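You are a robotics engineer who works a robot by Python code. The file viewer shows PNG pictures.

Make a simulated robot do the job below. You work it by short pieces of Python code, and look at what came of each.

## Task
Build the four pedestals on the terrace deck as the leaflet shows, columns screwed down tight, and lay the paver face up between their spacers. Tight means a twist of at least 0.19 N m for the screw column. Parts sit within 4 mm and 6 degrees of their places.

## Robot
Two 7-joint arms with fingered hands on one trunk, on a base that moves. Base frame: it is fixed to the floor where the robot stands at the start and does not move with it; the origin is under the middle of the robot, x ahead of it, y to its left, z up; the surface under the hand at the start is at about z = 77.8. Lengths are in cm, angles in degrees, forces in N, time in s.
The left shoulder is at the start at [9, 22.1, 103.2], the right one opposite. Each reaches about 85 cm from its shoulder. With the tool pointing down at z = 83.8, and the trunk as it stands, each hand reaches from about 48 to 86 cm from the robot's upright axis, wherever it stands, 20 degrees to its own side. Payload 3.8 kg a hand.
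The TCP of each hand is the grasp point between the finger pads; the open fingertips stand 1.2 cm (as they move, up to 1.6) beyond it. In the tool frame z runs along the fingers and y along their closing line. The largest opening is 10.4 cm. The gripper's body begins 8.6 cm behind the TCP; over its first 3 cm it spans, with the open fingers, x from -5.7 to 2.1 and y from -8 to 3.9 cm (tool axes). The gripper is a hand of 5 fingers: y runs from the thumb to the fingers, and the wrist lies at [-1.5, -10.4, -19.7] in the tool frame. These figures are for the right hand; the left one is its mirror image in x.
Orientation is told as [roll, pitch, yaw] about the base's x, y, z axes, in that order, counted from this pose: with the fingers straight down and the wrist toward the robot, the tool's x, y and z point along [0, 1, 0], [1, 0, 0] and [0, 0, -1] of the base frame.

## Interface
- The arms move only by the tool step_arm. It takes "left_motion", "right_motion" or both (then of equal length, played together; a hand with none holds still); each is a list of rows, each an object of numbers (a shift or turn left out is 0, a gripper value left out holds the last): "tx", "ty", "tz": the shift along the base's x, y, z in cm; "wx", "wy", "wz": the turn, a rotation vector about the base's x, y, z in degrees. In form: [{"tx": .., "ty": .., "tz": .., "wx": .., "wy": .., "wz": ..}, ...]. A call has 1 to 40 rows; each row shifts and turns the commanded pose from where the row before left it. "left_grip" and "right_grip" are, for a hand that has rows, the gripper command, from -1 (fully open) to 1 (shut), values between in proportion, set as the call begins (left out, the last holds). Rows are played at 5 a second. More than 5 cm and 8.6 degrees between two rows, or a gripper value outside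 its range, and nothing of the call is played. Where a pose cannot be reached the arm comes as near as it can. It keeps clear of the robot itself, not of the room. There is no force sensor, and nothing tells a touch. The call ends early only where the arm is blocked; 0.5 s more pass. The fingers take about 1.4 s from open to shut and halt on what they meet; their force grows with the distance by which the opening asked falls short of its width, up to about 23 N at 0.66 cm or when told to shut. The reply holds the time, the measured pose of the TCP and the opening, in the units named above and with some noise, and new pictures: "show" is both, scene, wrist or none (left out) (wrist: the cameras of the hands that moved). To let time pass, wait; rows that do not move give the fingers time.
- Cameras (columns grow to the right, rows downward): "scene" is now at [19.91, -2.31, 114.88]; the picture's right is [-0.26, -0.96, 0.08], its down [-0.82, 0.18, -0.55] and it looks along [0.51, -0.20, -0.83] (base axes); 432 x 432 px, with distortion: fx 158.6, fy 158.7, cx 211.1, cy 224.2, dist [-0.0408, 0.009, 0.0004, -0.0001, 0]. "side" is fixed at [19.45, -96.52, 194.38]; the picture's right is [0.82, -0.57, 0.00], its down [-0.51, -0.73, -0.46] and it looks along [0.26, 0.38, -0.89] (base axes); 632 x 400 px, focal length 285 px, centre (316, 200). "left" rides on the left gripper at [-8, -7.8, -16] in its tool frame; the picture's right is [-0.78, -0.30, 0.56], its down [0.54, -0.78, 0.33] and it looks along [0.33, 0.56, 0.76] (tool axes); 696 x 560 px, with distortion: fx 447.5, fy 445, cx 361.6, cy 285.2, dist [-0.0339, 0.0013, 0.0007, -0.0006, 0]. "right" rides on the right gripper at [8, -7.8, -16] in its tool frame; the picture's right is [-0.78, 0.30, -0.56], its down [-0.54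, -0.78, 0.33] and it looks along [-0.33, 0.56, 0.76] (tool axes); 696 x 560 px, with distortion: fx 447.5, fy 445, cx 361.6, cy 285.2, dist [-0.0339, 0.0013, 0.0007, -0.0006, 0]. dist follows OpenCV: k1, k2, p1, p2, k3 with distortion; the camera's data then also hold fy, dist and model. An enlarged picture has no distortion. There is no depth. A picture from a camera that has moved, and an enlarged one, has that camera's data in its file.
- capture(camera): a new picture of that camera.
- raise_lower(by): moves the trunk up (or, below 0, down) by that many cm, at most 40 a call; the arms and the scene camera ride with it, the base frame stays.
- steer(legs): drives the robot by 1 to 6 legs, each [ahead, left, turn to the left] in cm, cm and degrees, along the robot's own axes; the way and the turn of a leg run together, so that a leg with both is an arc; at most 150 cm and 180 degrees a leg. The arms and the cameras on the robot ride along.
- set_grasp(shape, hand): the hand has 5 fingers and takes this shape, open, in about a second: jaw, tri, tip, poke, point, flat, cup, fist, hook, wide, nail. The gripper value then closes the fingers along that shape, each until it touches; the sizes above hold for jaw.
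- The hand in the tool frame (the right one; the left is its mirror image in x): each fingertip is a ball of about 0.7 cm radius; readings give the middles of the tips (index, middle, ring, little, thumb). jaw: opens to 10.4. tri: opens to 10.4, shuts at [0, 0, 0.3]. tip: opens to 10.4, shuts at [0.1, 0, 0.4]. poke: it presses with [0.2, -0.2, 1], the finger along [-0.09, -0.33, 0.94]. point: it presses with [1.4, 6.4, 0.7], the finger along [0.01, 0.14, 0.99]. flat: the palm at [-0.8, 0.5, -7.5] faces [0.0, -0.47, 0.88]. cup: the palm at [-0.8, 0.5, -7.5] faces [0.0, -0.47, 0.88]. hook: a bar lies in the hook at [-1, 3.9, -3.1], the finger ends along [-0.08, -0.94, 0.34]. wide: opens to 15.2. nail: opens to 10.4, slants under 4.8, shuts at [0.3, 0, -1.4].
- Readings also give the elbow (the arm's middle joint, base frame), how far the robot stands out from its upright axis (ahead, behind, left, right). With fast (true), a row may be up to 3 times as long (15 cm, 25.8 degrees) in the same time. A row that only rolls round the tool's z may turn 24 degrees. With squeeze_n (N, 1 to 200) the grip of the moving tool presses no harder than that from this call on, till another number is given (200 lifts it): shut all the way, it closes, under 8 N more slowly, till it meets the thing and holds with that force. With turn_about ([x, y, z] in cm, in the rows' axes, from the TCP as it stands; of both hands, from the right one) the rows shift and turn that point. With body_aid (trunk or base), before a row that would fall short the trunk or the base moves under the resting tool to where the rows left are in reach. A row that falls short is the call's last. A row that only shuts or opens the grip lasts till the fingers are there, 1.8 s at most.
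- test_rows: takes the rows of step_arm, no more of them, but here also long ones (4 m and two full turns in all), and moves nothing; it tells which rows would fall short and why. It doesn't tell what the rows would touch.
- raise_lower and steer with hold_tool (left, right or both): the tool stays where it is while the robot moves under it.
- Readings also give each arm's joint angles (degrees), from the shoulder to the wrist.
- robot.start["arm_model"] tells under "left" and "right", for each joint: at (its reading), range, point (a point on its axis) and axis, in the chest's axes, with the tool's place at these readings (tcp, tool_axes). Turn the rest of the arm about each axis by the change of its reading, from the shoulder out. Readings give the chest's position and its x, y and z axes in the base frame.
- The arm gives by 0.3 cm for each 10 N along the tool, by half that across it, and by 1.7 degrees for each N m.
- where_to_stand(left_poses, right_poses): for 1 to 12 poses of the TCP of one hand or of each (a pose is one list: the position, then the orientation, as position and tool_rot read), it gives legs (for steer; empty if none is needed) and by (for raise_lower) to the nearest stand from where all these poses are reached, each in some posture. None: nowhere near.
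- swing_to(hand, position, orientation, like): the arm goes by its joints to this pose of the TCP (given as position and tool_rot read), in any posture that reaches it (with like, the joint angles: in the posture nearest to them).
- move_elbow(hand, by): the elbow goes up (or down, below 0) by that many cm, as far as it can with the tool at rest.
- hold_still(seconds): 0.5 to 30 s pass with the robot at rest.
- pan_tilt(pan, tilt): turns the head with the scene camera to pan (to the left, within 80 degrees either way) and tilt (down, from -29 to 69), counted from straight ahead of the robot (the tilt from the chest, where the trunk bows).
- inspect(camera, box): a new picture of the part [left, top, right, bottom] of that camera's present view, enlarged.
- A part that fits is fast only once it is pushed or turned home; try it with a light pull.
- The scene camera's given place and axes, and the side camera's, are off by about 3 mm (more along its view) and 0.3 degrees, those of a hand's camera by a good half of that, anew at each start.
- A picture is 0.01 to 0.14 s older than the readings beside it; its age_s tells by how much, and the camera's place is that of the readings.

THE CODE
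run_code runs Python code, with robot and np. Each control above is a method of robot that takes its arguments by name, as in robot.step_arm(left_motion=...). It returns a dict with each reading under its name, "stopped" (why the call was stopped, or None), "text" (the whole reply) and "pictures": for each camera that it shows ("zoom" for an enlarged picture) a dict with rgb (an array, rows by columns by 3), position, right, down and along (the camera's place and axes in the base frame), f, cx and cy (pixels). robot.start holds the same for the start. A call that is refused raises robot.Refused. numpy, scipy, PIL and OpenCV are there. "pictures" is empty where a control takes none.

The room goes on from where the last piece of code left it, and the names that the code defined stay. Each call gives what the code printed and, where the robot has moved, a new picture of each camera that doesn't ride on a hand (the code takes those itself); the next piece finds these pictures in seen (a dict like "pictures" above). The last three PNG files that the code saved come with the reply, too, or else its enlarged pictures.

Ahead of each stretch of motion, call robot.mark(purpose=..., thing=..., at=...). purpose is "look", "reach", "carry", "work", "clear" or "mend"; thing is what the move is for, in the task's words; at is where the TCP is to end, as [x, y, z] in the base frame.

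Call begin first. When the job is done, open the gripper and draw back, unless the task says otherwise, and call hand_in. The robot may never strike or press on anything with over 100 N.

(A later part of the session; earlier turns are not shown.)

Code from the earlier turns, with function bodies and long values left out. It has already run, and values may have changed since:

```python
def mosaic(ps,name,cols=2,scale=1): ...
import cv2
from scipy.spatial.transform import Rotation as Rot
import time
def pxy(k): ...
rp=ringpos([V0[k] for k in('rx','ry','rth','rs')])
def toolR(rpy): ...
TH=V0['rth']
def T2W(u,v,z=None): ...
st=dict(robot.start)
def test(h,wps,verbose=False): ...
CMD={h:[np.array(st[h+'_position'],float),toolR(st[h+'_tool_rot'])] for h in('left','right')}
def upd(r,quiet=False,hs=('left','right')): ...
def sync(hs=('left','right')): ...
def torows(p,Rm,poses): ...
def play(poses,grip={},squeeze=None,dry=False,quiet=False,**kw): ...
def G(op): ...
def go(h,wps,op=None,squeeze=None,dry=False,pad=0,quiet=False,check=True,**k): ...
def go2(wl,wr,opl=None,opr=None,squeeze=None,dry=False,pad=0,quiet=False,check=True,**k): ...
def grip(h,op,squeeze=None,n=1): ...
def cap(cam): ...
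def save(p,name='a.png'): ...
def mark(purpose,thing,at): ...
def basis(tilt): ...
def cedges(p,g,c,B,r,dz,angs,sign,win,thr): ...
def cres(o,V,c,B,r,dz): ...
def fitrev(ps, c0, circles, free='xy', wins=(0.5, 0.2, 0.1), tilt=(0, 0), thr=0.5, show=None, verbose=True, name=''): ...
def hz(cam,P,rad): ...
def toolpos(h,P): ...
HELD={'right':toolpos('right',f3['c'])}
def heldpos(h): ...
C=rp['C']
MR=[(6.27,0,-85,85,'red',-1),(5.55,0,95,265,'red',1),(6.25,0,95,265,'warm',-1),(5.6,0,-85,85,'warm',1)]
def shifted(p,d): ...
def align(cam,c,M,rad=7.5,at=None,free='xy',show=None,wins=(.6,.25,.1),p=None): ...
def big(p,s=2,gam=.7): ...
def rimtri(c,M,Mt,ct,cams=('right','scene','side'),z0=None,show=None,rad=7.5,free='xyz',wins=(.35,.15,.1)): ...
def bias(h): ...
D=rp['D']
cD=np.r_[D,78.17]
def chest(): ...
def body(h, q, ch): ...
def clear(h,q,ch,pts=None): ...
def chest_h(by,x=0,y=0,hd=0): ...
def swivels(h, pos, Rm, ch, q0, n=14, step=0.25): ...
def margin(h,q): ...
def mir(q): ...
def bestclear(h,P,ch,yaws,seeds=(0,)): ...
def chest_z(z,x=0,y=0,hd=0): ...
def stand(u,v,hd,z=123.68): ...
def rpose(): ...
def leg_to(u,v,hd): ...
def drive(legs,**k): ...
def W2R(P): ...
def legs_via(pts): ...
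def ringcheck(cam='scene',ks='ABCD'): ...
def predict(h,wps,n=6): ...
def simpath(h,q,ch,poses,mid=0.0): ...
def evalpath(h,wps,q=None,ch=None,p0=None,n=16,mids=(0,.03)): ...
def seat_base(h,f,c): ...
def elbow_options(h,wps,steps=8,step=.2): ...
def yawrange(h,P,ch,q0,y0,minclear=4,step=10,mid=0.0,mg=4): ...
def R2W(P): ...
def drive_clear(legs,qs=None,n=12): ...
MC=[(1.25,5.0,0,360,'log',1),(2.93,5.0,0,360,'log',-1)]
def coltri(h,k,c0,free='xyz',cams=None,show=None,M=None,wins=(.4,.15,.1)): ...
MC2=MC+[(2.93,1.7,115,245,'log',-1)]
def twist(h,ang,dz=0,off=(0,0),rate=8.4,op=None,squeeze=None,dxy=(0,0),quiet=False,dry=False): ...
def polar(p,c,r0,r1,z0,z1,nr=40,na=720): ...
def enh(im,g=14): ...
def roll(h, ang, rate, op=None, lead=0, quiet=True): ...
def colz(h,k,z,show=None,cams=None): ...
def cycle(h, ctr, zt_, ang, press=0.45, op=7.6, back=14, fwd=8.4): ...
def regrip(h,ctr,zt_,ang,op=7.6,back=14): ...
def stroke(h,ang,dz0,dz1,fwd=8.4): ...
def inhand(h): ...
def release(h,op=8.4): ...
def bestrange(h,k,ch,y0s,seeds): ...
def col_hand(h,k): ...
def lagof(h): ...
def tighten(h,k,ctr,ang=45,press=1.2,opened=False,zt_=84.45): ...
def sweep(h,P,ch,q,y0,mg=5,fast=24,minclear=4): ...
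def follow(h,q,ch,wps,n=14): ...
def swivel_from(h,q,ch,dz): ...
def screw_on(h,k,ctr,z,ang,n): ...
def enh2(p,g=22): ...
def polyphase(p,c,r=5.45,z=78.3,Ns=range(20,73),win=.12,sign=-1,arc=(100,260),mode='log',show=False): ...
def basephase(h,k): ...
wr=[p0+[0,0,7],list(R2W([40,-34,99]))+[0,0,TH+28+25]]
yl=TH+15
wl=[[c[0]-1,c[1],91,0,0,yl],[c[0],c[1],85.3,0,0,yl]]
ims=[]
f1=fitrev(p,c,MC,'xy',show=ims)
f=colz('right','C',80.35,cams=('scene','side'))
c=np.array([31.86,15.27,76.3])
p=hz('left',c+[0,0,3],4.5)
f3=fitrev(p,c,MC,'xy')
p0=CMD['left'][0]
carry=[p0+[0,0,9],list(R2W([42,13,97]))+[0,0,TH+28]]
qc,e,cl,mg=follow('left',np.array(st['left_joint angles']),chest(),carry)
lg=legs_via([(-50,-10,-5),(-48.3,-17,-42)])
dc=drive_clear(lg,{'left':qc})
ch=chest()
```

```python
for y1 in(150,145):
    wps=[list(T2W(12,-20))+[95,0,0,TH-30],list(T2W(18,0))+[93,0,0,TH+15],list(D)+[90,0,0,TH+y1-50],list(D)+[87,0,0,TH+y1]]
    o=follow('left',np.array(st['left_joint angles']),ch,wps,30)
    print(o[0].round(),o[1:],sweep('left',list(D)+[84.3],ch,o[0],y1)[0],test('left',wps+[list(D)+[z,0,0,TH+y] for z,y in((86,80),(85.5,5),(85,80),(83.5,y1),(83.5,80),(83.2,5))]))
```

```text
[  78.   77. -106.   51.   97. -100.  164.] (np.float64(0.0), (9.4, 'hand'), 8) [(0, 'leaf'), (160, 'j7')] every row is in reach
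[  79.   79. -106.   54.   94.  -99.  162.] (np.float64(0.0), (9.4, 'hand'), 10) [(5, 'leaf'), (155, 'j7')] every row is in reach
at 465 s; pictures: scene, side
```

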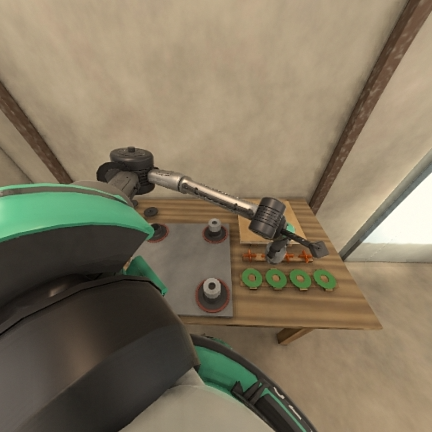

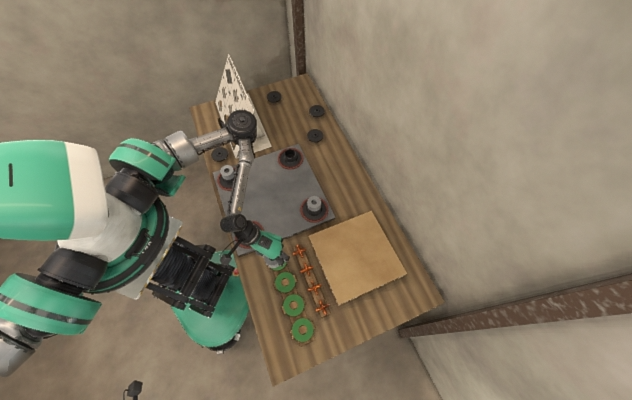

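```python
y=TH+150;o=toolR([0,0,y])@HELD['left'];bd=np.array([57.11,-21.16])-o[:2]
wps=[list(T2W(12,-20))+[95,0,0,TH-30],list(T2W(18,0))+[93,0,0,TH+15],list(bd)+[90,0,0,y-50],list(bd)+[86.9,0,0,y]]
go('left',wps,blend=6,v=4,wv=8.3)
print(st['left_joint angles'])
f,f2,fb=col_hand('left','D')
ims=[];fj=coltri('left','D',heldpos('left'),show=ims);fj2=fitrev(fj['ps'],fj['c'],MC2,'xyzt',wins=(.2,.1))
mosaic(ims,'a.png')
```

```text
left [56.93, -20.8, 87.04] [-0.2, 0.0, 137.8] open 4.52 cmd [ 56.89 -20.9   86.9 ] [  0.    0.  137.8] t 472.5
[73.5, 78.3, -100.2, 52.2, 95.5, -100.0, 164.6]
align left xy [ 57.35 -21.36  78.17]  3/8:0.041 34/43:0.010
column xy [ 56.58 -21.05  82.94]  65/76:-0.005 27/46:-0.026
with tilt xyt [ 56.66 -21.    82.94] [ 0.5 -0.9] 65/74:0.002 28/48:-0.019 19/30:-0.020
base xy [ 57.1  -21.06  77.98]  21/41:0.044 24/30:-0.008
align left xy [ 57.36 -21.35  78.17]  2/8:0.059 37/42:0.012
align scene xy [ 57.18 -21.33  78.17]  15/17:0.004 14/14:0.002
align side xy [ 57.06 -21.22  78.17]  25/26:0.011 43/43:0.003
JOINT xyz [ 56.89 -20.91  82.92]  22/32:0.002 18/30:0.010 26/35:-0.014 13/17:-0.006 35/37:0.007 13/18:0.021
 xyzt [ 56.96 -20.83  82.9 ] [ 0.8 -0.7] 24/35:-0.003 17/27:0.003 17/22:-0.012 26/35:-0.005 12/18:-0.001 0/1:0.078 34/37:-0.001 12/17:0.018 1/7:0.060
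at 473 s; pictures: scene, side, a.png
```

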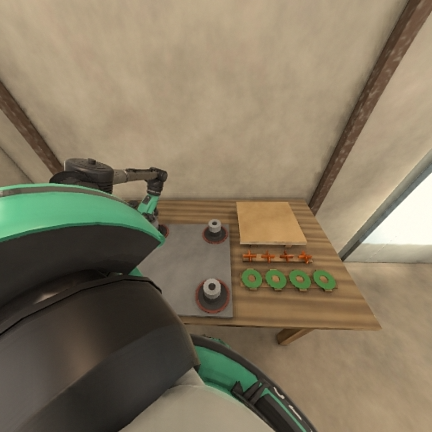

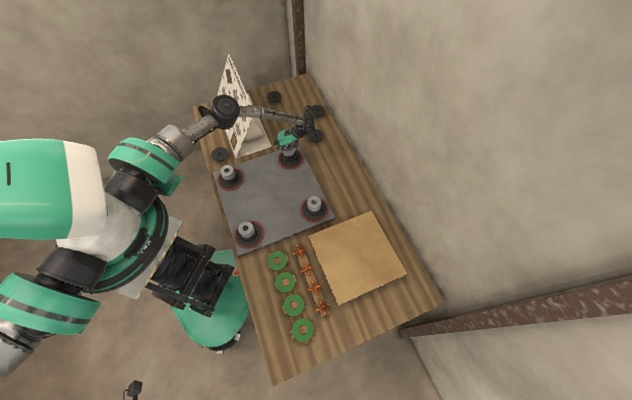

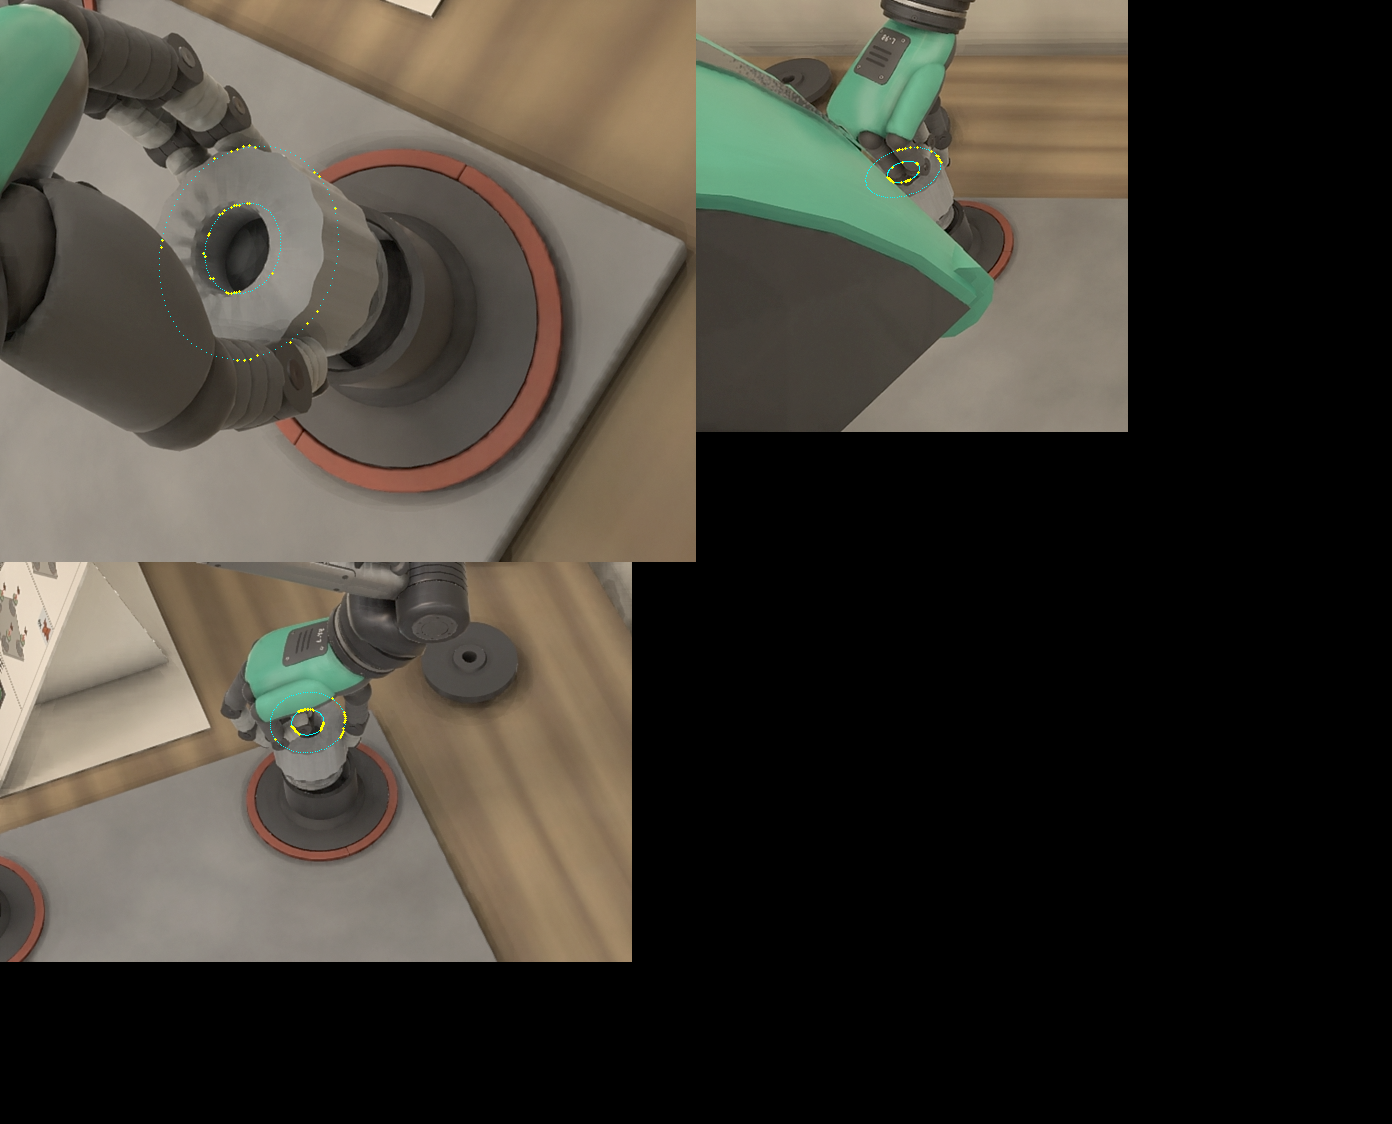

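```python
p=hz('left',cD+[0,0,4.5],8);ims=[]
fr=fitrev(p,cD,MR+[(6.27,0,60,100,'red',-1),(6.27,0,260,300,'red',-1)],'xyz',wins=(.5,.2,.1),show=ims)
fc=fitrev(p,heldpos('left'),MC,'xy',wins=(.7,.2,.1));fc2=fitrev(p,fc['c'],MC2,'xyt',wins=(.2,.1),show=ims);fz=fitrev(p,fc['c'],MC,'xyz',wins=(.2,.1))
print('in hand',toolpos('left',fc['c']),'rel',(fc['c']-fr['c']+cD).round(2),(fc2['c']-fr['c']+cD).round(2))
ps=fj['ps'][2]
fs=fitrev(ps,np.r_[56.75,-21.1,82.8],[(2.93,1.7,100,260,'log',-1),(2.93,5.0,230,330,'log',-1)],'xy',wins=(.3,.15,.1),show=ims)
fb=fitrev(ps,np.r_[D,77.98],[(5.45,.3,60,300,'log',0),(2.48,3.9,120,240,'log',1)],'xy',wins=(.2,.1),name='base')
ims[-1]=cv2.resize(ims[-1][100:300,200:450],None,fx=2.7,fy=2.7)
mosaic(ims,'a.png')
```

```text
xyz [ 57.38 -21.36  78.5 ]  20/20:-0.003 32/43:-0.040 43/43:0.013 18/19:0.002 9/9:-0.005 10/10:0.001
 xy [ 56.82 -21.25  82.94]  65/75:-0.006 26/47:-0.026
 xyt [ 56.9  -21.2   82.94] [ 0.6 -0.9] 64/73:0.000 26/50:-0.015 19/30:-0.020
 xyz [ 56.71 -21.25  82.79]  66/74:0.003 30/46:-0.006
in hand [ 0.42538432 -0.22374125  4.097388  ] rel [ 56.55 -21.05  82.61] [ 56.64 -21.    82.61]
 xy [ 56.75 -21.02  82.8 ]  37/38:-0.003 14/18:-0.010
base xy [ 57.07 -21.31  77.98]  41/46:0.010 4/9:-0.070
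at 473 s; pictures: a.png
```

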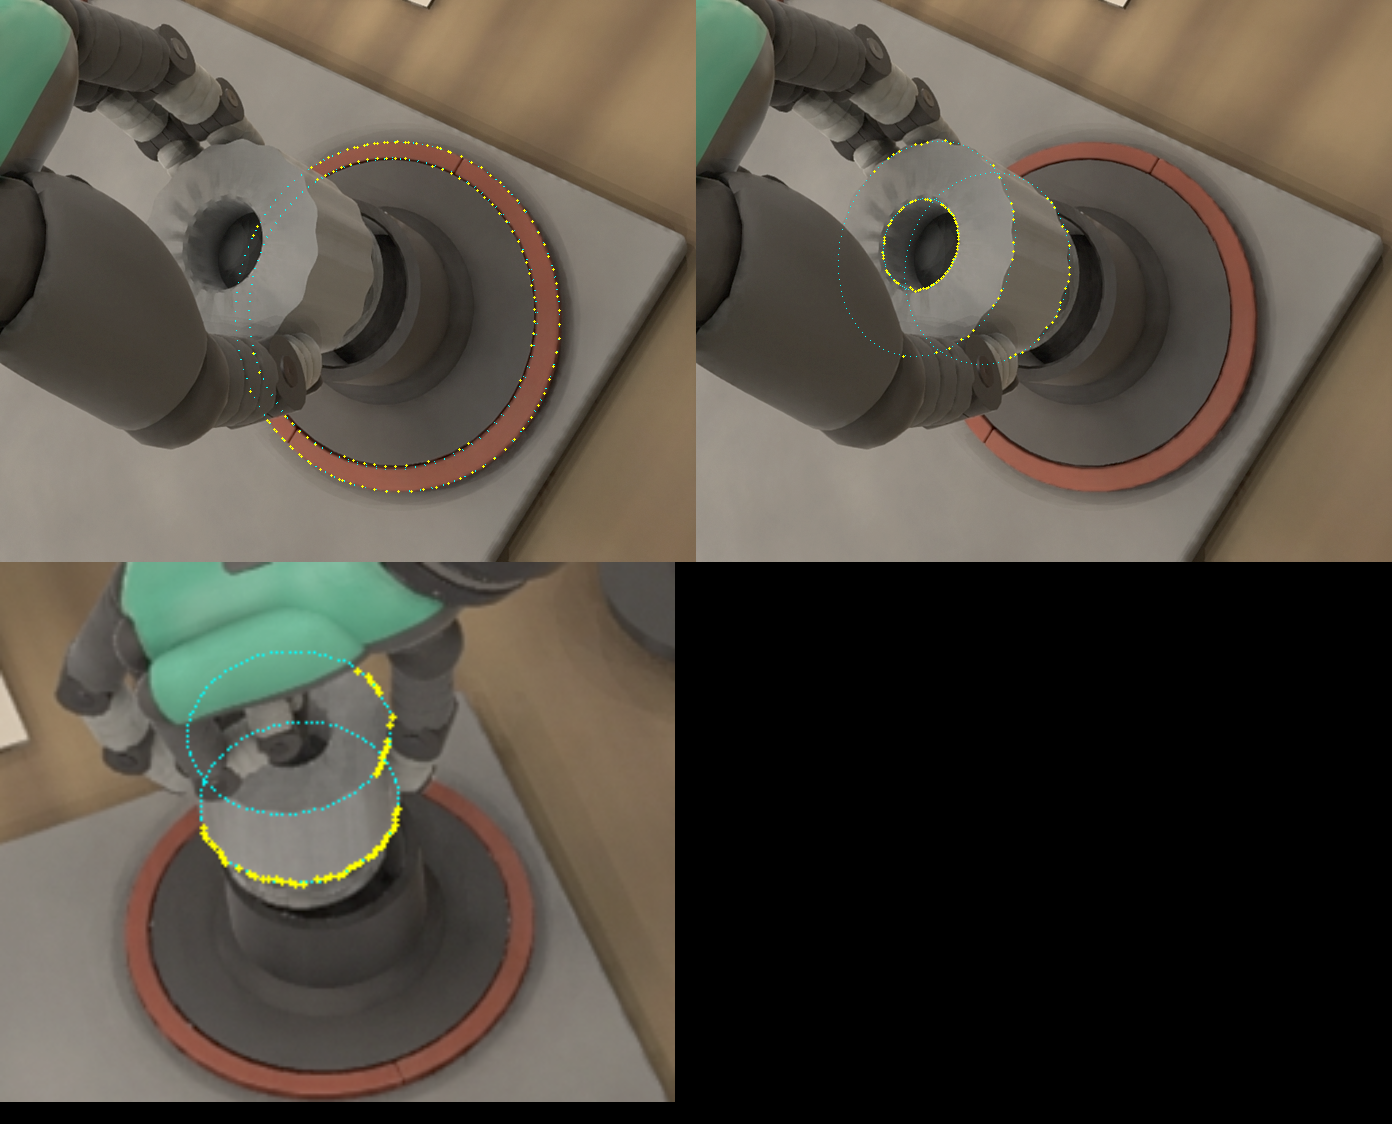

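```python
d=np.array([.43,-.17]);p0=CMD['left'][0]
go('left',[p0+[d[0],d[1],-.25],p0+[d[0],d[1],-1.2]],v=.6,acc=.4,blend=.15)
mark('work','screw column',list(D)+[85.5])
twist('left',-145,-.16,(.35,-.25))
print(clear('left',st['left_joint angles'],chest()),st['left_joint angles'])
ims=[];f=colz('left','D',81.8,ims,cams=('left','side'));print(toolpos('left',f['c']))
mosaic([ims[0],big(hz('side',np.r_[D,82],4),3)[320:880,600:1296]],'a.png')
```

```text
left [57.3, -20.92, 86.05] [-0.3, 0.0, 137.9] open 4.52 cmd [ 57.32 -21.07  85.7 ] [  0.    0.  137.8] t 473.6
left [57.44, -21.49, 85.84] [0.2, 0.0, -7.1] open 4.55 cmd [ 57.48 -21.87  85.54] [ 0.   0.  -7.2] t 478.1
(6.0, 'wrist') [71.5, 113.1, -108.3, 99.5, 46.2, -25.6, 69.7]
column xyz [ 57.24 -21.25  81.77]  76/85:-0.014 23/40:0.013 80/80:-0.009 47/55:-0.007
[ 0.1998527  -0.22606984  4.06763801]
at 478 s; pictures: scene, side, a.png
```

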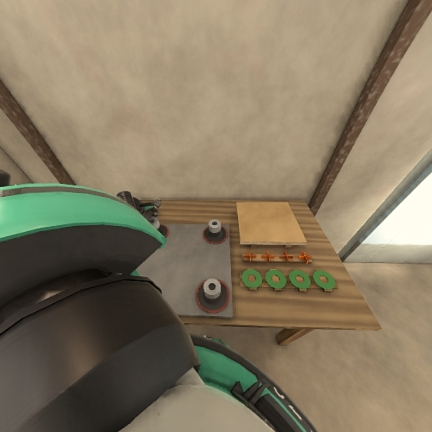

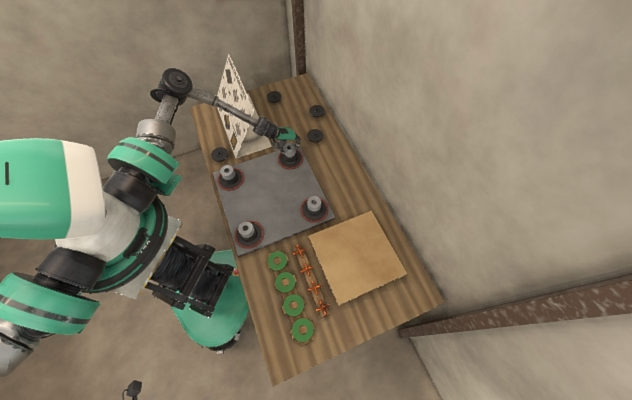

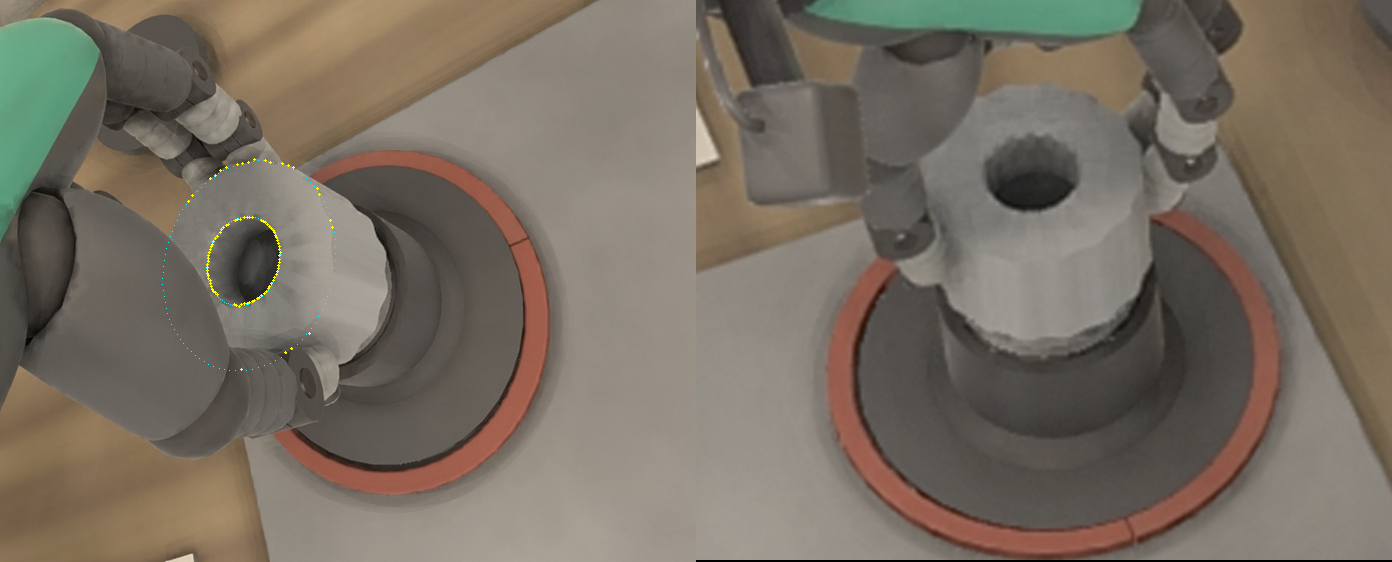

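```python
def screw_on(h,k,ctr,z,ang,n,cams=None):
    for i in range(n):
        regrip(h,ctr,z+4.1,ang);stroke(h,ang,.35,ang/900)
        z=max(z-ang/900,80.38)
        f=colz(h,k,z,cams=cams);cl=clear(h,st[h+'_joint angles'],chest());print('    ',cl)
        if abs(f['c'][2]-z)>.2 or cl[0]<3.5: print('off the plan');return False
    return True
ctr=np.array([57.22,-21.26])
if screw_on('left','D',ctr,81.77,145,8,('left','side')):
    a_,b_=tighten('left','D',ctr,ang=145,press=1.05,zt_=84.6)
    f=colz('left','D',80.38,cams=('left','side'));print(st['left_joint angles']);basephase('left','D')
```

```text
left [57.2, -21.35, 85.63] [-0.1, -0.5, -7.0] open 4.59 cmd [ 57.22 -21.26  85.36] [ 0.   0.  -7.2] t 488.0
   press 0.27 lag 0.2 [[-0.87, 3.12, 0.41], [0.92, 3.14, 0.37], [0.09, -3.39, 0.28]]
column xyz [ 57.17 -21.25  81.6 ]  78/85:-0.010 23/37:0.004 78/78:-0.013 47/58:-0.015
     (5.7, 'wrist')
left [57.18, -21.25, 85.46] [0.0, -0.2, -7.4] open 4.5 cmd [ 57.22 -21.26  85.2 ] [ 0.   0.  -7.2] t 498.3
   press 0.26 lag -0.2 [[-0.86, 3.28, 0.36], [0.91, 3.19, 0.39], [-0.02, -3.36, 0.29]]
column xyz [ 57.18 -21.28  81.54]  71/82:-0.027 22/38:0.009 72/74:-0.013 57/63:-0.014
     (5.5, 'wrist')
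left [57.21, -21.3, 85.31] [-0.1, -0.4, -7.5] open 4.57 cmd [ 57.22 -21.26  85.04] [ 0.   0.  -7.2] t 508.9
   press 0.27 lag -0.3 [[-0.77, 3.2, 0.35], [0.87, 3.14, 0.36], [0.09, -3.4, 0.27]]
column xyz [ 57.12 -21.25  81.3 ]  69/81:-0.011 30/45:-0.009 81/82:-0.012 52/61:-0.008
     (5.5, 'wrist')
left [57.27, -21.17, 85.22] [0.0, -0.4, -7.5] open 4.55 cmd [ 57.22 -21.26  84.88] [ 0.   0.  -7.2] t 519.8
   press 0.34 lag -0.3 [[-0.91, 3.26, 0.46], [0.9, 3.18, 0.33], [0.0, -3.38, 0.4]]
column xyz [ 57.15 -21.23  81.15]  68/81:-0.013 26/40:0.013 79/79:-0.017 39/53:-0.014
     (5.4, 'wrist')
left [57.22, -21.29, 84.84] [0.0, 0.1, -7.5] open 4.56 cmd [ 57.22 -21.26  84.71] [ 0.   0.  -7.2] t 530.2
   press 0.13 lag -0.3 [[-0.89, 3.2, 0.38], [0.87, 3.28, 0.42], [0.1, -3.27, 0.25]]
column xyz [ 57.14 -21.24  81.03]  73/84:-0.017 24/41:0.002 82/82:-0.012 53/58:-0.005
     (5.3, 'wrist')
left [57.17, -21.35, 84.73] [0.0, -0.4, -7.6] open 4.54 cmd [ 57.22 -21.26  84.55] [ 0.   0.  -7.2] t 541.5
   press 0.18 lag -0.4 [[-0.9, 3.05, 0.41], [0.85, 3.24, 0.37], [0.16, -3.33, 0.32]]
column xyz [ 57.13 -21.23  80.83]  73/89:-0.013 27/41:0.000 87/87:-0.012 52/57:-0.002
     (5.4, 'wrist')
left [57.12, -21.32, 84.71] [0.0, -0.4, -7.5] open 4.61 cmd [ 57.22 -21.26  84.39] [ 0.   0.  -7.2] t 551.6
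   press 0.32 lag -0.3 [[-0.91, 3.2, 0.38], [1.02, 3.14, 0.45], [0.1, -3.31, 0.31]]
column xyz [ 57.11 -21.24  80.69]  75/84:-0.022 23/43:-0.002 86/86:-0.010 49/54:-0.003
     (5.5, 'wrist')
left [57.24, -21.16, 84.53] [0.1, -0.3, -7.6] open 4.59 cmd [ 57.22 -21.26  84.23] [ 0.   0.  -7.2] t 562.1
   press 0.3 lag -0.4 [[-0.88, 3.18, 0.42], [0.83, 3.2, 0.38], [0.01, -3.28, 0.27]]
column xyz [ 57.13 -21.27  80.55]  72/84:-0.015 30/48:-0.008 80/80:-0.015 52/59:-0.000
     (5.3, 'wrist')
gripped: lag -0.8 z bias -0.02 [-0.2, 0.0, 137.0]
pressed: lag -0.7 give 0.75 [-0.3, 0.1, 137.1] [57.22, -21.15, 84.28]
left [57.34, -21.05, 84.18] [0.0, -0.3, -7.0] open 4.66 cmd [ 57.22 -21.26  83.45] [ 0.   0.  -7.2] t 574.8
   press 0.73 lag 0.2 [[-0.75, 3.12, 0.42], [1.12, 2.9, 0.33], [-0.55, -3.37, 0.32]]
twist give 0.9 press give 0.75
column xyz [ 57.16 -21.27  80.41]  70/82:-0.016 25/42:0.003 82/82:-0.010 59/67:-0.013
[72.6, 113.1, -110.5, 98.9, 43.7, -24.0, 72.0]
flange [39, 40] 0.0042 0.08 | ring [48, 47] 3.07 yaw -7.0
at 575 s; pictures: scene, side, a.png
```

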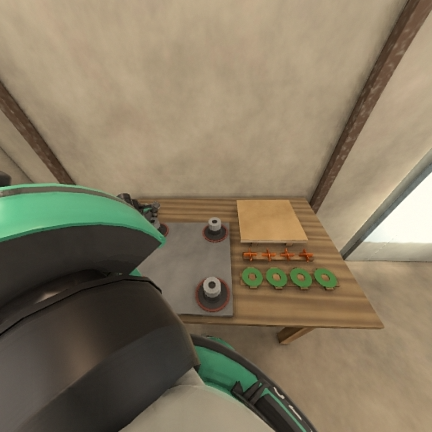

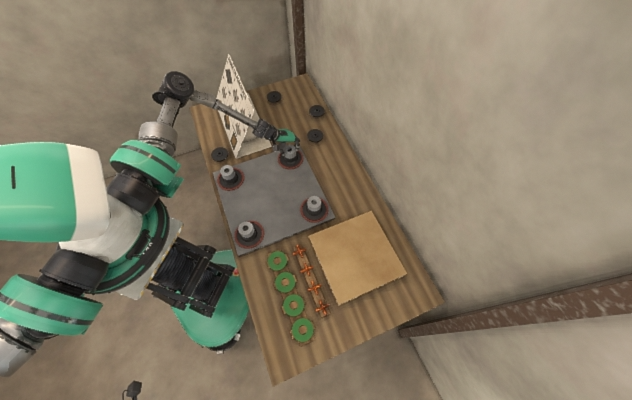

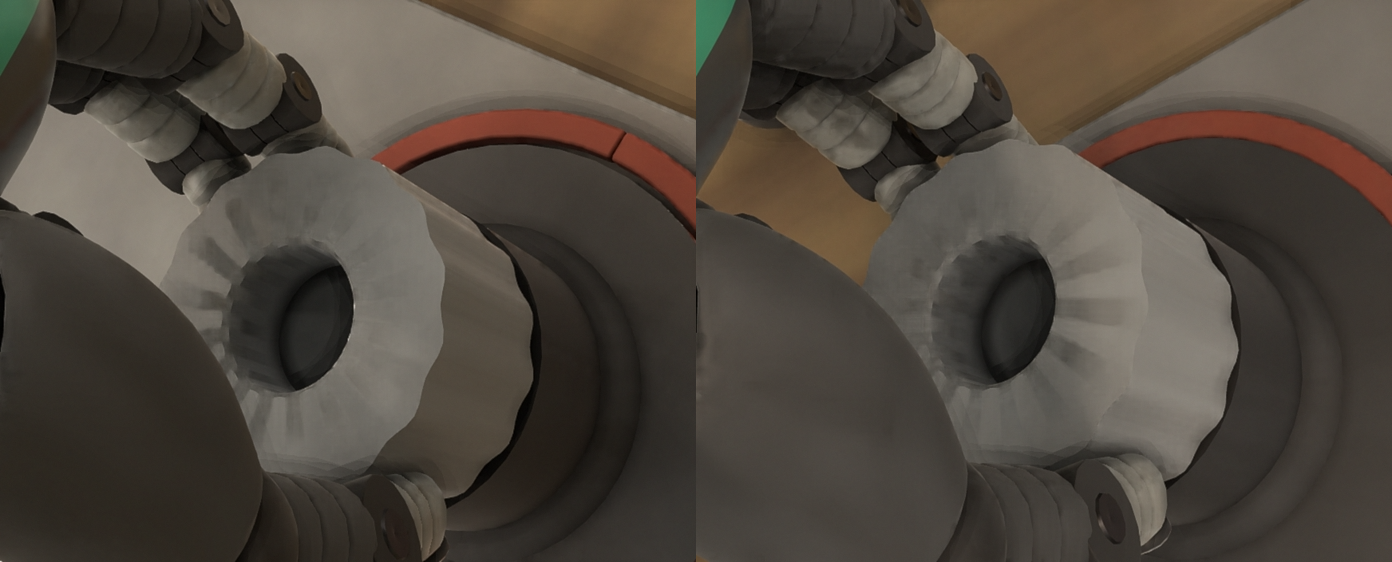

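```python
stroke('left',4,.1,0,fwd=3);basephase('left','D');print(clear('left',st['left_joint angles'],chest()))
mark('clear','screw column',list(D)+[92])
release('left');basephase('left','D');sync()
save(big(hz('left',np.r_[D,82],3.5),1))
```

```text
left [57.31, -21.03, 84.13] [-0.1, -0.2, -11.2] open 4.61 cmd [ 57.22 -21.26  83.35] [  0.    0.  -11.2] t 576.0
   press 0.78 lag -0.0 [[-0.93, 3.07, 0.37], [1.13, 3.05, 0.3], [-0.26, -3.36, 0.23]]
flange [41, 40] 0.0046 -0.41 | ring [48, 47] 2.74 yaw -11.2
(4.4, 'wrist')
left [57.16, -21.23, 84.19] [-0.1, 0.0, -11.9] open 8.41 cmd [ 57.22 -21.26  84.13] [  0.    0.  -11.2] t 577.3
   wrist sprang back by 0.7
flange [42, 41] 0.0033 -0.2 | ring [48, 47] 2.9 yaw -11.9
at 577 s; pictures: scene, side, a.png
```

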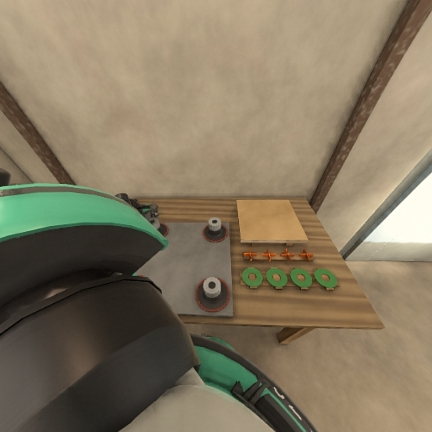

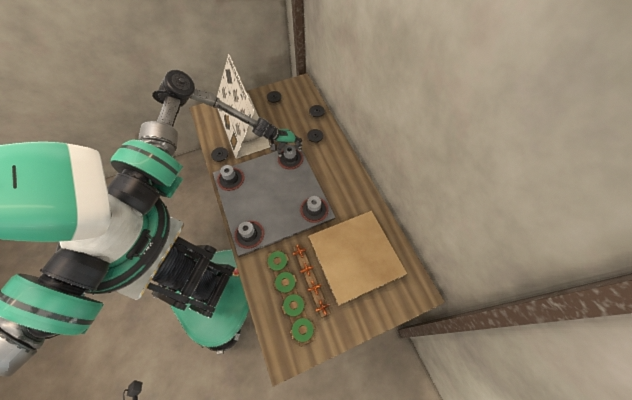

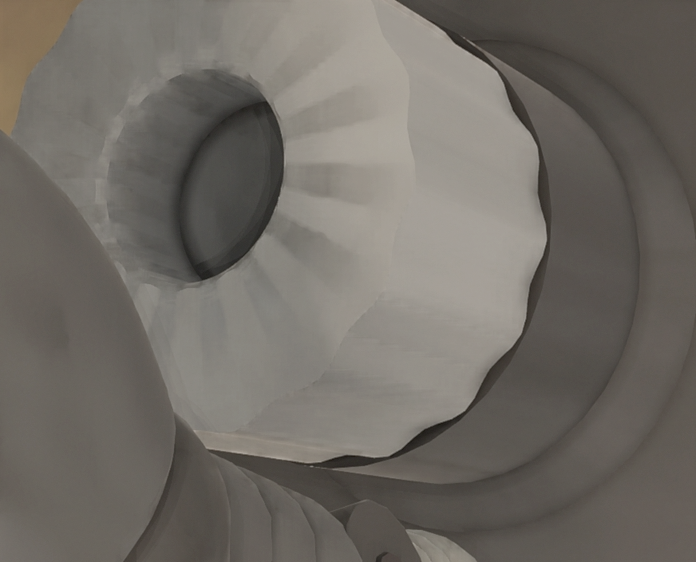

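```python
mark('work','screw column',list(D)+[84])
h='left';p0,R0_=CMD[h];ctr=np.array([57.15,-21.2]);ang=60;n=10
play({h:[(p0+(np.r_[ctr,84.45]-p0)*t,Rot.from_euler('z',ang*t,degrees=True).as_matrix()@R0_) for t in np.cumsum([.4,.8]+[1]*6+[.8,.4])/8.4]},{h:G(7.6)},quiet=True)
play({h:[tuple(CMD[h])]},{h:1.0},check=False,quiet=True);print('gripped lag',lagof(h),st['left_position'])
go(h,[CMD[h][0]-[0,0,1.05]],v=.6);print('pressed lag',lagof(h));basephase(h,'D')
stroke(h,49.5,0,.1,fwd=6);basephase(h,'D')
stroke(h,4,0,0,fwd=3);basephase(h,'D')
f=colz('left','D',80.38,cams=('left','side'))
```

```text
gripped lag 0.1 [57.13, -21.22, 84.4]
left [57.18, -21.3, 84.34] [-0.3, -0.1, 48.2] open 4.74 cmd [ 57.15 -21.2   83.4 ] [-0.1  0.  48.1] t 582.5
pressed lag 0.1
flange [40, 41] 0.0057 -0.94 | ring [48, 47] 2.88 yaw 48.2
left [57.26, -20.62, 84.08] [0.2, -0.4, 0.3] open 4.68 cmd [ 57.15 -21.2   83.3 ] [-0.1  0.  -1.4] t 585.2
   press 0.78 lag 1.7 [[-0.68, 3.34, 0.45], [1.05, 2.83, 0.34], [-1.45, -3.13, 0.22]]
flange [40, 41] 0.0055 2.66 | ring [48, 47] 2.94 yaw 0.3
left [57.29, -20.63, 84.07] [-0.2, -0.1, -3.5] open 4.68 cmd [ 57.15 -21.2   83.3 ] [-0.1  0.  -5.4] t 586.2
   press 0.77 lag 1.9 [[-0.68, 3.34, 0.45], [1.07, 2.85, 0.27], [-1.45, -3.13, 0.22]]
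flange [39, 40] 0.0049 -1.0 | ring [48, 47] 2.73 yaw -3.5
column xyz [ 57.24 -21.24  80.32]  71/80:-0.013 34/49:-0.009 75/77:-0.012 45/56:-0.020
at 586 s; pictures: scene, side, 1088_zoom.png, 1090_zoom.png, 1092_zoom.png
```

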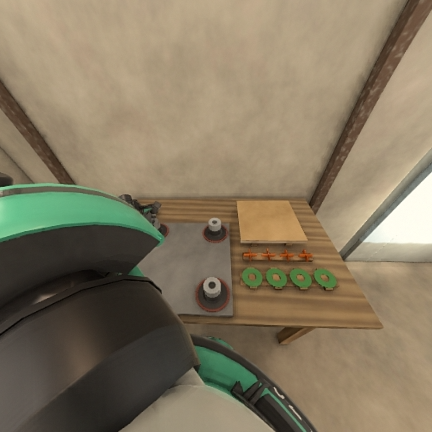

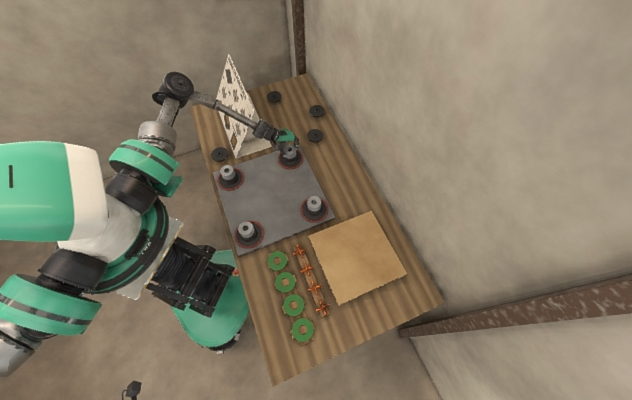

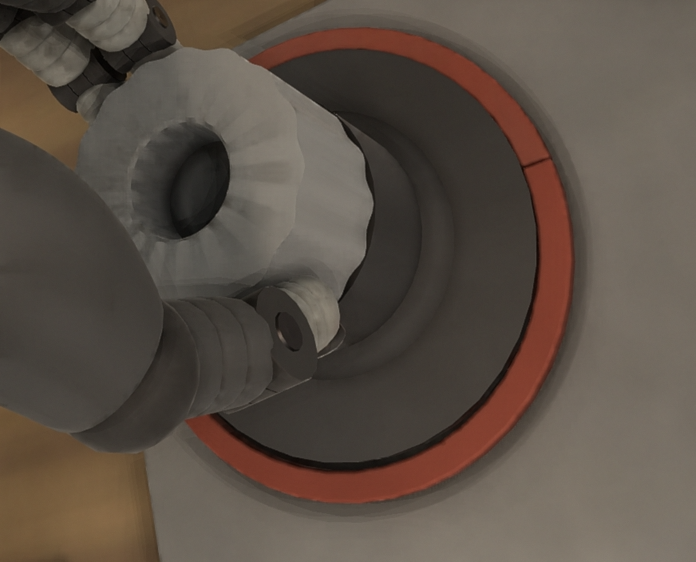

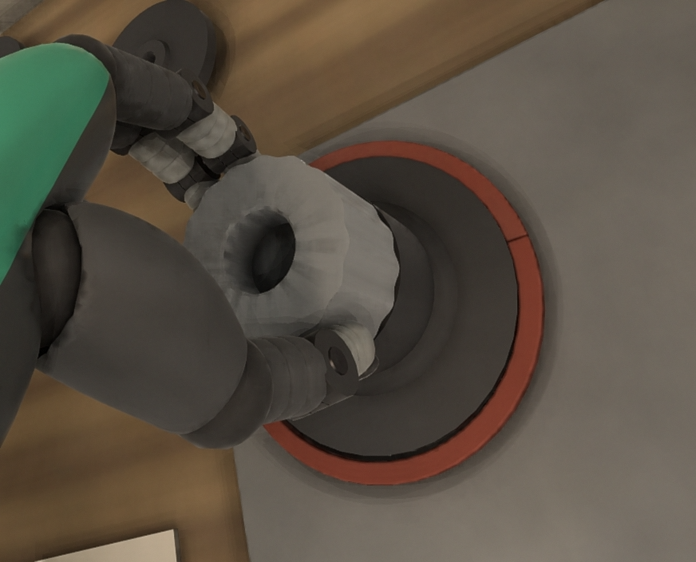

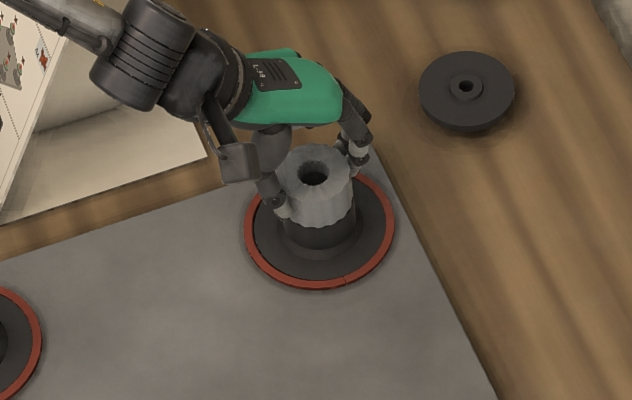

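```python
mark('clear','screw column',list(D)+[92])
release('left');sync()
def bestpose(h,P,Rm,ch,seeds=([80,110,-110,80,100,-35,0],[80,110,-110,80,50,-35,90],[80,110,-110,80,140,-35,-90])):
    best=None
    for sd in seeds:
        for q,J in swivels(h,P,Rm,ch,sd,n=9,step=.3):
            if margin(h,q)>4 and q[3]>20:
                c=clear(h,q,ch)
                if best is None or c[0]>best[0][0]: best=(c,q.round().tolist(),round(J[3][2]))
    return best
t0=time.time();res=[]
for z in(123.7,130):
  for u,v,hd in[(-46.6,30,-74),(-46.6,38,-74),(-47.5,38,-60),(-44.5,30,-85),(-44.5,37,-85),(-48,42,-68)]:
    ch=stand(u,v,hd,z)
    for y in(-110,-85,60,80,100,120):
        b_=bestpose('left',pxy('h3')+[77.9],toolR([0,0,TH+y]),ch)
        if b_: res.append((b_[0],z,u,v,hd,y,b_[1],b_[2]))
res.sort(reverse=True)
for r_ in res[:16]: print(r_)
print(time.time()-t0)
```

```text
left [57.21, -21.38, 84.12] [-0.2, -0.1, -5.4] open 8.25 cmd [ 57.15 -21.2   84.07] [-0.1  0.  -5.4] t 587.4
   wrist sprang back by 1.9
((7.8, 'hand'), 130, -44.5, 37, -85, 100, [28.0, 86.0, -132.0, 63.0, 140.0, -35.0, 133.0], 126)
((7.8, 'hand'), 123.7, -44.5, 37, -85, 100, [63.0, 111.0, -141.0, 76.0, 104.0, -48.0, 144.0], 126)
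((7.8, 'fore'), 123.7, -44.5, 30, -85, 100, [-58.0, 93.0, -61.0, 68.0, -8.0, 28.0, -77.0], 122)
((7.7, 'fore'), 123.7, -46.6, 38, -74, 100, [-37.0, 102.0, -50.0, 72.0, 123.0, -45.0, 139.0], 125)
((7.3, 'fore'), 130, -46.6, 38, -74, 100, [48.0, 83.0, -131.0, 57.0, 115.0, -51.0, 141.0], 125)
((7.2, 'fore'), 123.7, -46.6, 30, -74, 100, [1.0, 97.0, -91.0, 66.0, 124.0, -42.0, 130.0], 124)
((7.0, 'hand'), 130, -44.5, 37, -85, 120, [3.0, 81.0, -111.0, 49.0, 159.0, -51.0, 132.0], 123)
((7.0, 'hand'), 130, -44.5, 30, -85, 120, [-32.0, 74.0, -75.0, 37.0, 158.0, -53.0, 124.0], 120)
((7.0, 'hand'), 130, -46.6, 38, -74, 120, [44.0, 74.0, -140.0, 39.0, 148.0, -61.0, 137.0], 121)
((7.0, 'hand'), 123.7, -46.6, 38, -74, 120, [78.0, 96.0, -142.0, 59.0, 113.0, -68.0, 148.0], 122)
((7.0, 'hand'), 123.7, -46.6, 30, -74, 120, [47.0, 91.0, -135.0, 51.0, 138.0, -58.0, 132.0], 121)
((6.7, 'fore'), 130, -46.6, 30, -74, 100, [32.0, 82.0, -131.0, 50.0, 134.0, -42.0, 127.0], 123)
((6.6, 'fore'), 130, -44.5, 37, -85, 80, [39.0, 91.0, -141.0, 74.0, 105.0, -24.0, 147.0], 127)
((6.5, 'fore'), 123.7, -44.5, 37, -85, 80, [24.0, 104.0, -120.0, 85.0, 98.0, -26.0, 146.0], 127)
((6.5, 'fore'), 123.7, -48, 42, -68, 120, [76.0, 84.0, -135.0, 53.0, 112.0, -74.0, 151.0], 120)
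((6.3, 'fore'), 123.7, -44.5, 30, -85, 80, [12.0, 97.0, -125.0, 78.0, -48.0, 12.0, -60.0], 124)
5.030485153198242
at 587 s; pictures: scene, side
```

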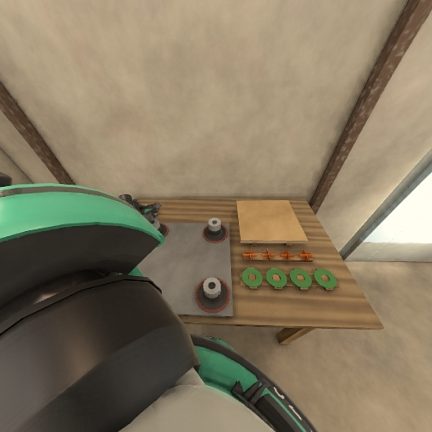

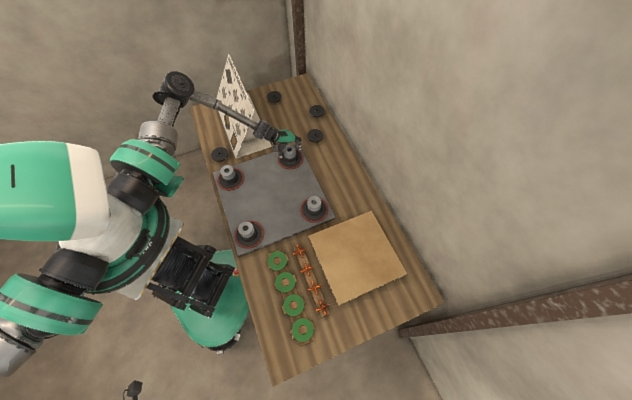

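```python
p0=CMD['left'][0];qn=np.array(st['left_joint angles'])
lg=legs_via([(-49,8,-60),(-46.6,33,-74)])
for zz in(98,104):
    up=[list(p0+[0,0,7])+[0,0,TH+5],list(T2W(19,12))+[zz,0,0,TH+20]]
    qc,e,cl,mg=follow('left',qn,chest(),up);print(zz,qc.round(),e,cl,mg,drive_clear(lg,{'left':qc})[0])
ch=stand(-46.6,33,-74)
def W(k,z,y): return (pxy(k) if k[0]=='h' else list(rp[k]))+[z,0,0,TH+y]
def Tp(u,v,z,y): return list(T2W(u,v))+[z,0,0,TH+y]
def chain(q,segs,h='left'):
    for nm,wps in segs:
        q,e,cl,mg=follow(h,q,ch,wps,24);print('  ',nm,'err',e,cl,'margin',mg,q.round())
    return q
q=chain(qc,[('h1',[W('h1',88,-10),W('h1',77.9,-10)]),('C',[W('h1',90,-10),W('C',92,-45),W('C',86.2,-45)]),
 ('h2',[W('C',93,-45),W('h2',92,10),W('h2',77.9,10)]),('B',[W('h2',93,10),Tp(20,8,98,-70),W('B',94,-130),W('B',86.2,-130)]),
 ('h3',[W('B',95,-130),Tp(24,10,100,-40),Tp(28,45,100,70),W('h3',94,110),W('h3',77.9,110)]),('D',[W('h3',94,110),Tp(26,35,96,80),W('D',94,50),W('D',86.2,50)])])
```

```text
98 [ 71. 116. -85. 105.  60. -54.  69.] 0.0 (5.7, 'wrist') 27 ((12.7, 'wrist'), 'left', [-48.0, 27.0, -71.0])
104 [ 70. 118. -75. 106.  66. -60.  62.] 0.0 (5.7, 'wrist') 26 ((14.8, 'hand'), 'left', [-48.0, 27.0, -71.0])
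   h1 err 0.0 (6.5, 'fore') margin 29 [  58.   89. -105.   70.   50.  -24.   90.]
   C err 0.0 (6.7, 'fore') margin 42 [ 72.  51. -85.  57.  56. -45.  51.]
   h2 err 0.0 (7.8, 'fore') margin 23 [  56.   84. -124.   44.  105.  -14.   61.]
   B err 0.0 (8.0, 'elbow') margin 24 [ 72.  48. -89.  81.  98. -40. -32.]
   h3 err 0.0 (4.0, 'fore') margin 1 [ 109.  116. -146.   62.   76.  -77.  142.]
   D err 0.0 (4.3, 'fore') margin 3 [  79.   81. -103.   96.   62.  -93.  145.]
at 587 s; pictures: none, as the robot has not moved
```

```python
up=[list(p0+[0,0,7])+[0,0,TH+5],list(T2W(19,12))+[98,0,0,TH+20]]
go('left',up,blend=4,op=10.4)
mark('reach','pedestal head',pxy('h1')+[77.9])
print(lg,drive_clear(lg)[0]);assert drive_clear(lg)[0][0][0]>6
r=drive(lg)
r=upd(robot.pan_tilt(pan=52,tilt=48),quiet=True)
wps=[W('h1',88,-10),W('h1',82.5,-10)]
print(evalpath('left',wps+[W('h1',77.9,-10)]))
go('left',wps,blend=4)
MH=[(0.6,2.1,0,360,'log',1),(4.15,1.7,-85,85,'log',1),(4.15,1.0,100,260,'log',1)]
ims=[];c=np.array(pxy('h1')+[76.2]);p=hz('left',c+[0,0,1.5],5)
f1=fitrev(p,c,MH,'xy',show=ims);f2=fitrev(p,f1['c'],MH,'xyz',show=ims)
mosaic(ims,'a.png');print(st['left_fingertips'])
```

```text
left [60.09, -24.97, 98.03] [0.4, 0.0, 8.0] open 9.73 cmd [ 60.14 -25.1   98.  ] [0.  0.  7.8] t 589.4
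[[-19.7, 15.0, -17.4], [-22.1, 12.0, -14.0]] ((12.7, 'hand'), 'left', [-48.0, 25.0, -69.0])
robot [0.5, 9.14, -86.2] T [-46.5  32.9] -74.0 chest [-0.05, 10.14, 123.33] t 594.1
  left [68.72, -16.61, 97.95] [0.1, 0.1, -23.7] [70.4, 115.8, -84.3, 105.8, 59.7, -53.8, 68.8]
  right [-30.84, -33.26, 99.3] [0.3, -0.5, -61.5] [27.3, 106.9, -38.9, 126.1, 92.9, -32.1, 2.9]
[((6.3, 'fore'), 'at', [76.0, -16.0, 78.0], 'err', np.float64(0.0), 'end elbow', [51.0, 7.0, 121.0], (6.3, 'fore'), 'marg', 31), ((6.3, 'fore'), 'at', [76.0, -16.0, 78.0], 'err', np.float64(0.0), 'end elbow', [51.0, 7.0, 121.0], (6.3, 'fore'), 'marg', 31)]
left [75.56, -16.44, 82.5] [-0.2, 0.0, -22.2] open 9.73 cmd [ 75.55 -16.22  82.5 ] [  0.    0.  -22.2] t 598.8
 xy [ 75.7  -16.34  76.2 ]  53/77:-0.010 6/12:0.029 20/27:0.021
 xyz [ 75.28 -16.48  77.1 ]  65/78:0.002 13/25:-0.019 20/33:0.007
[[-0.83, 5.64, 0.26], [0.93, 5.95, 0.42], [2.45, -0.64, -5.62], [3.64, -0.81, -6.19], [0.03, -5.91, 0.01]]
at 600 s; pictures: scene, side, a.png
```

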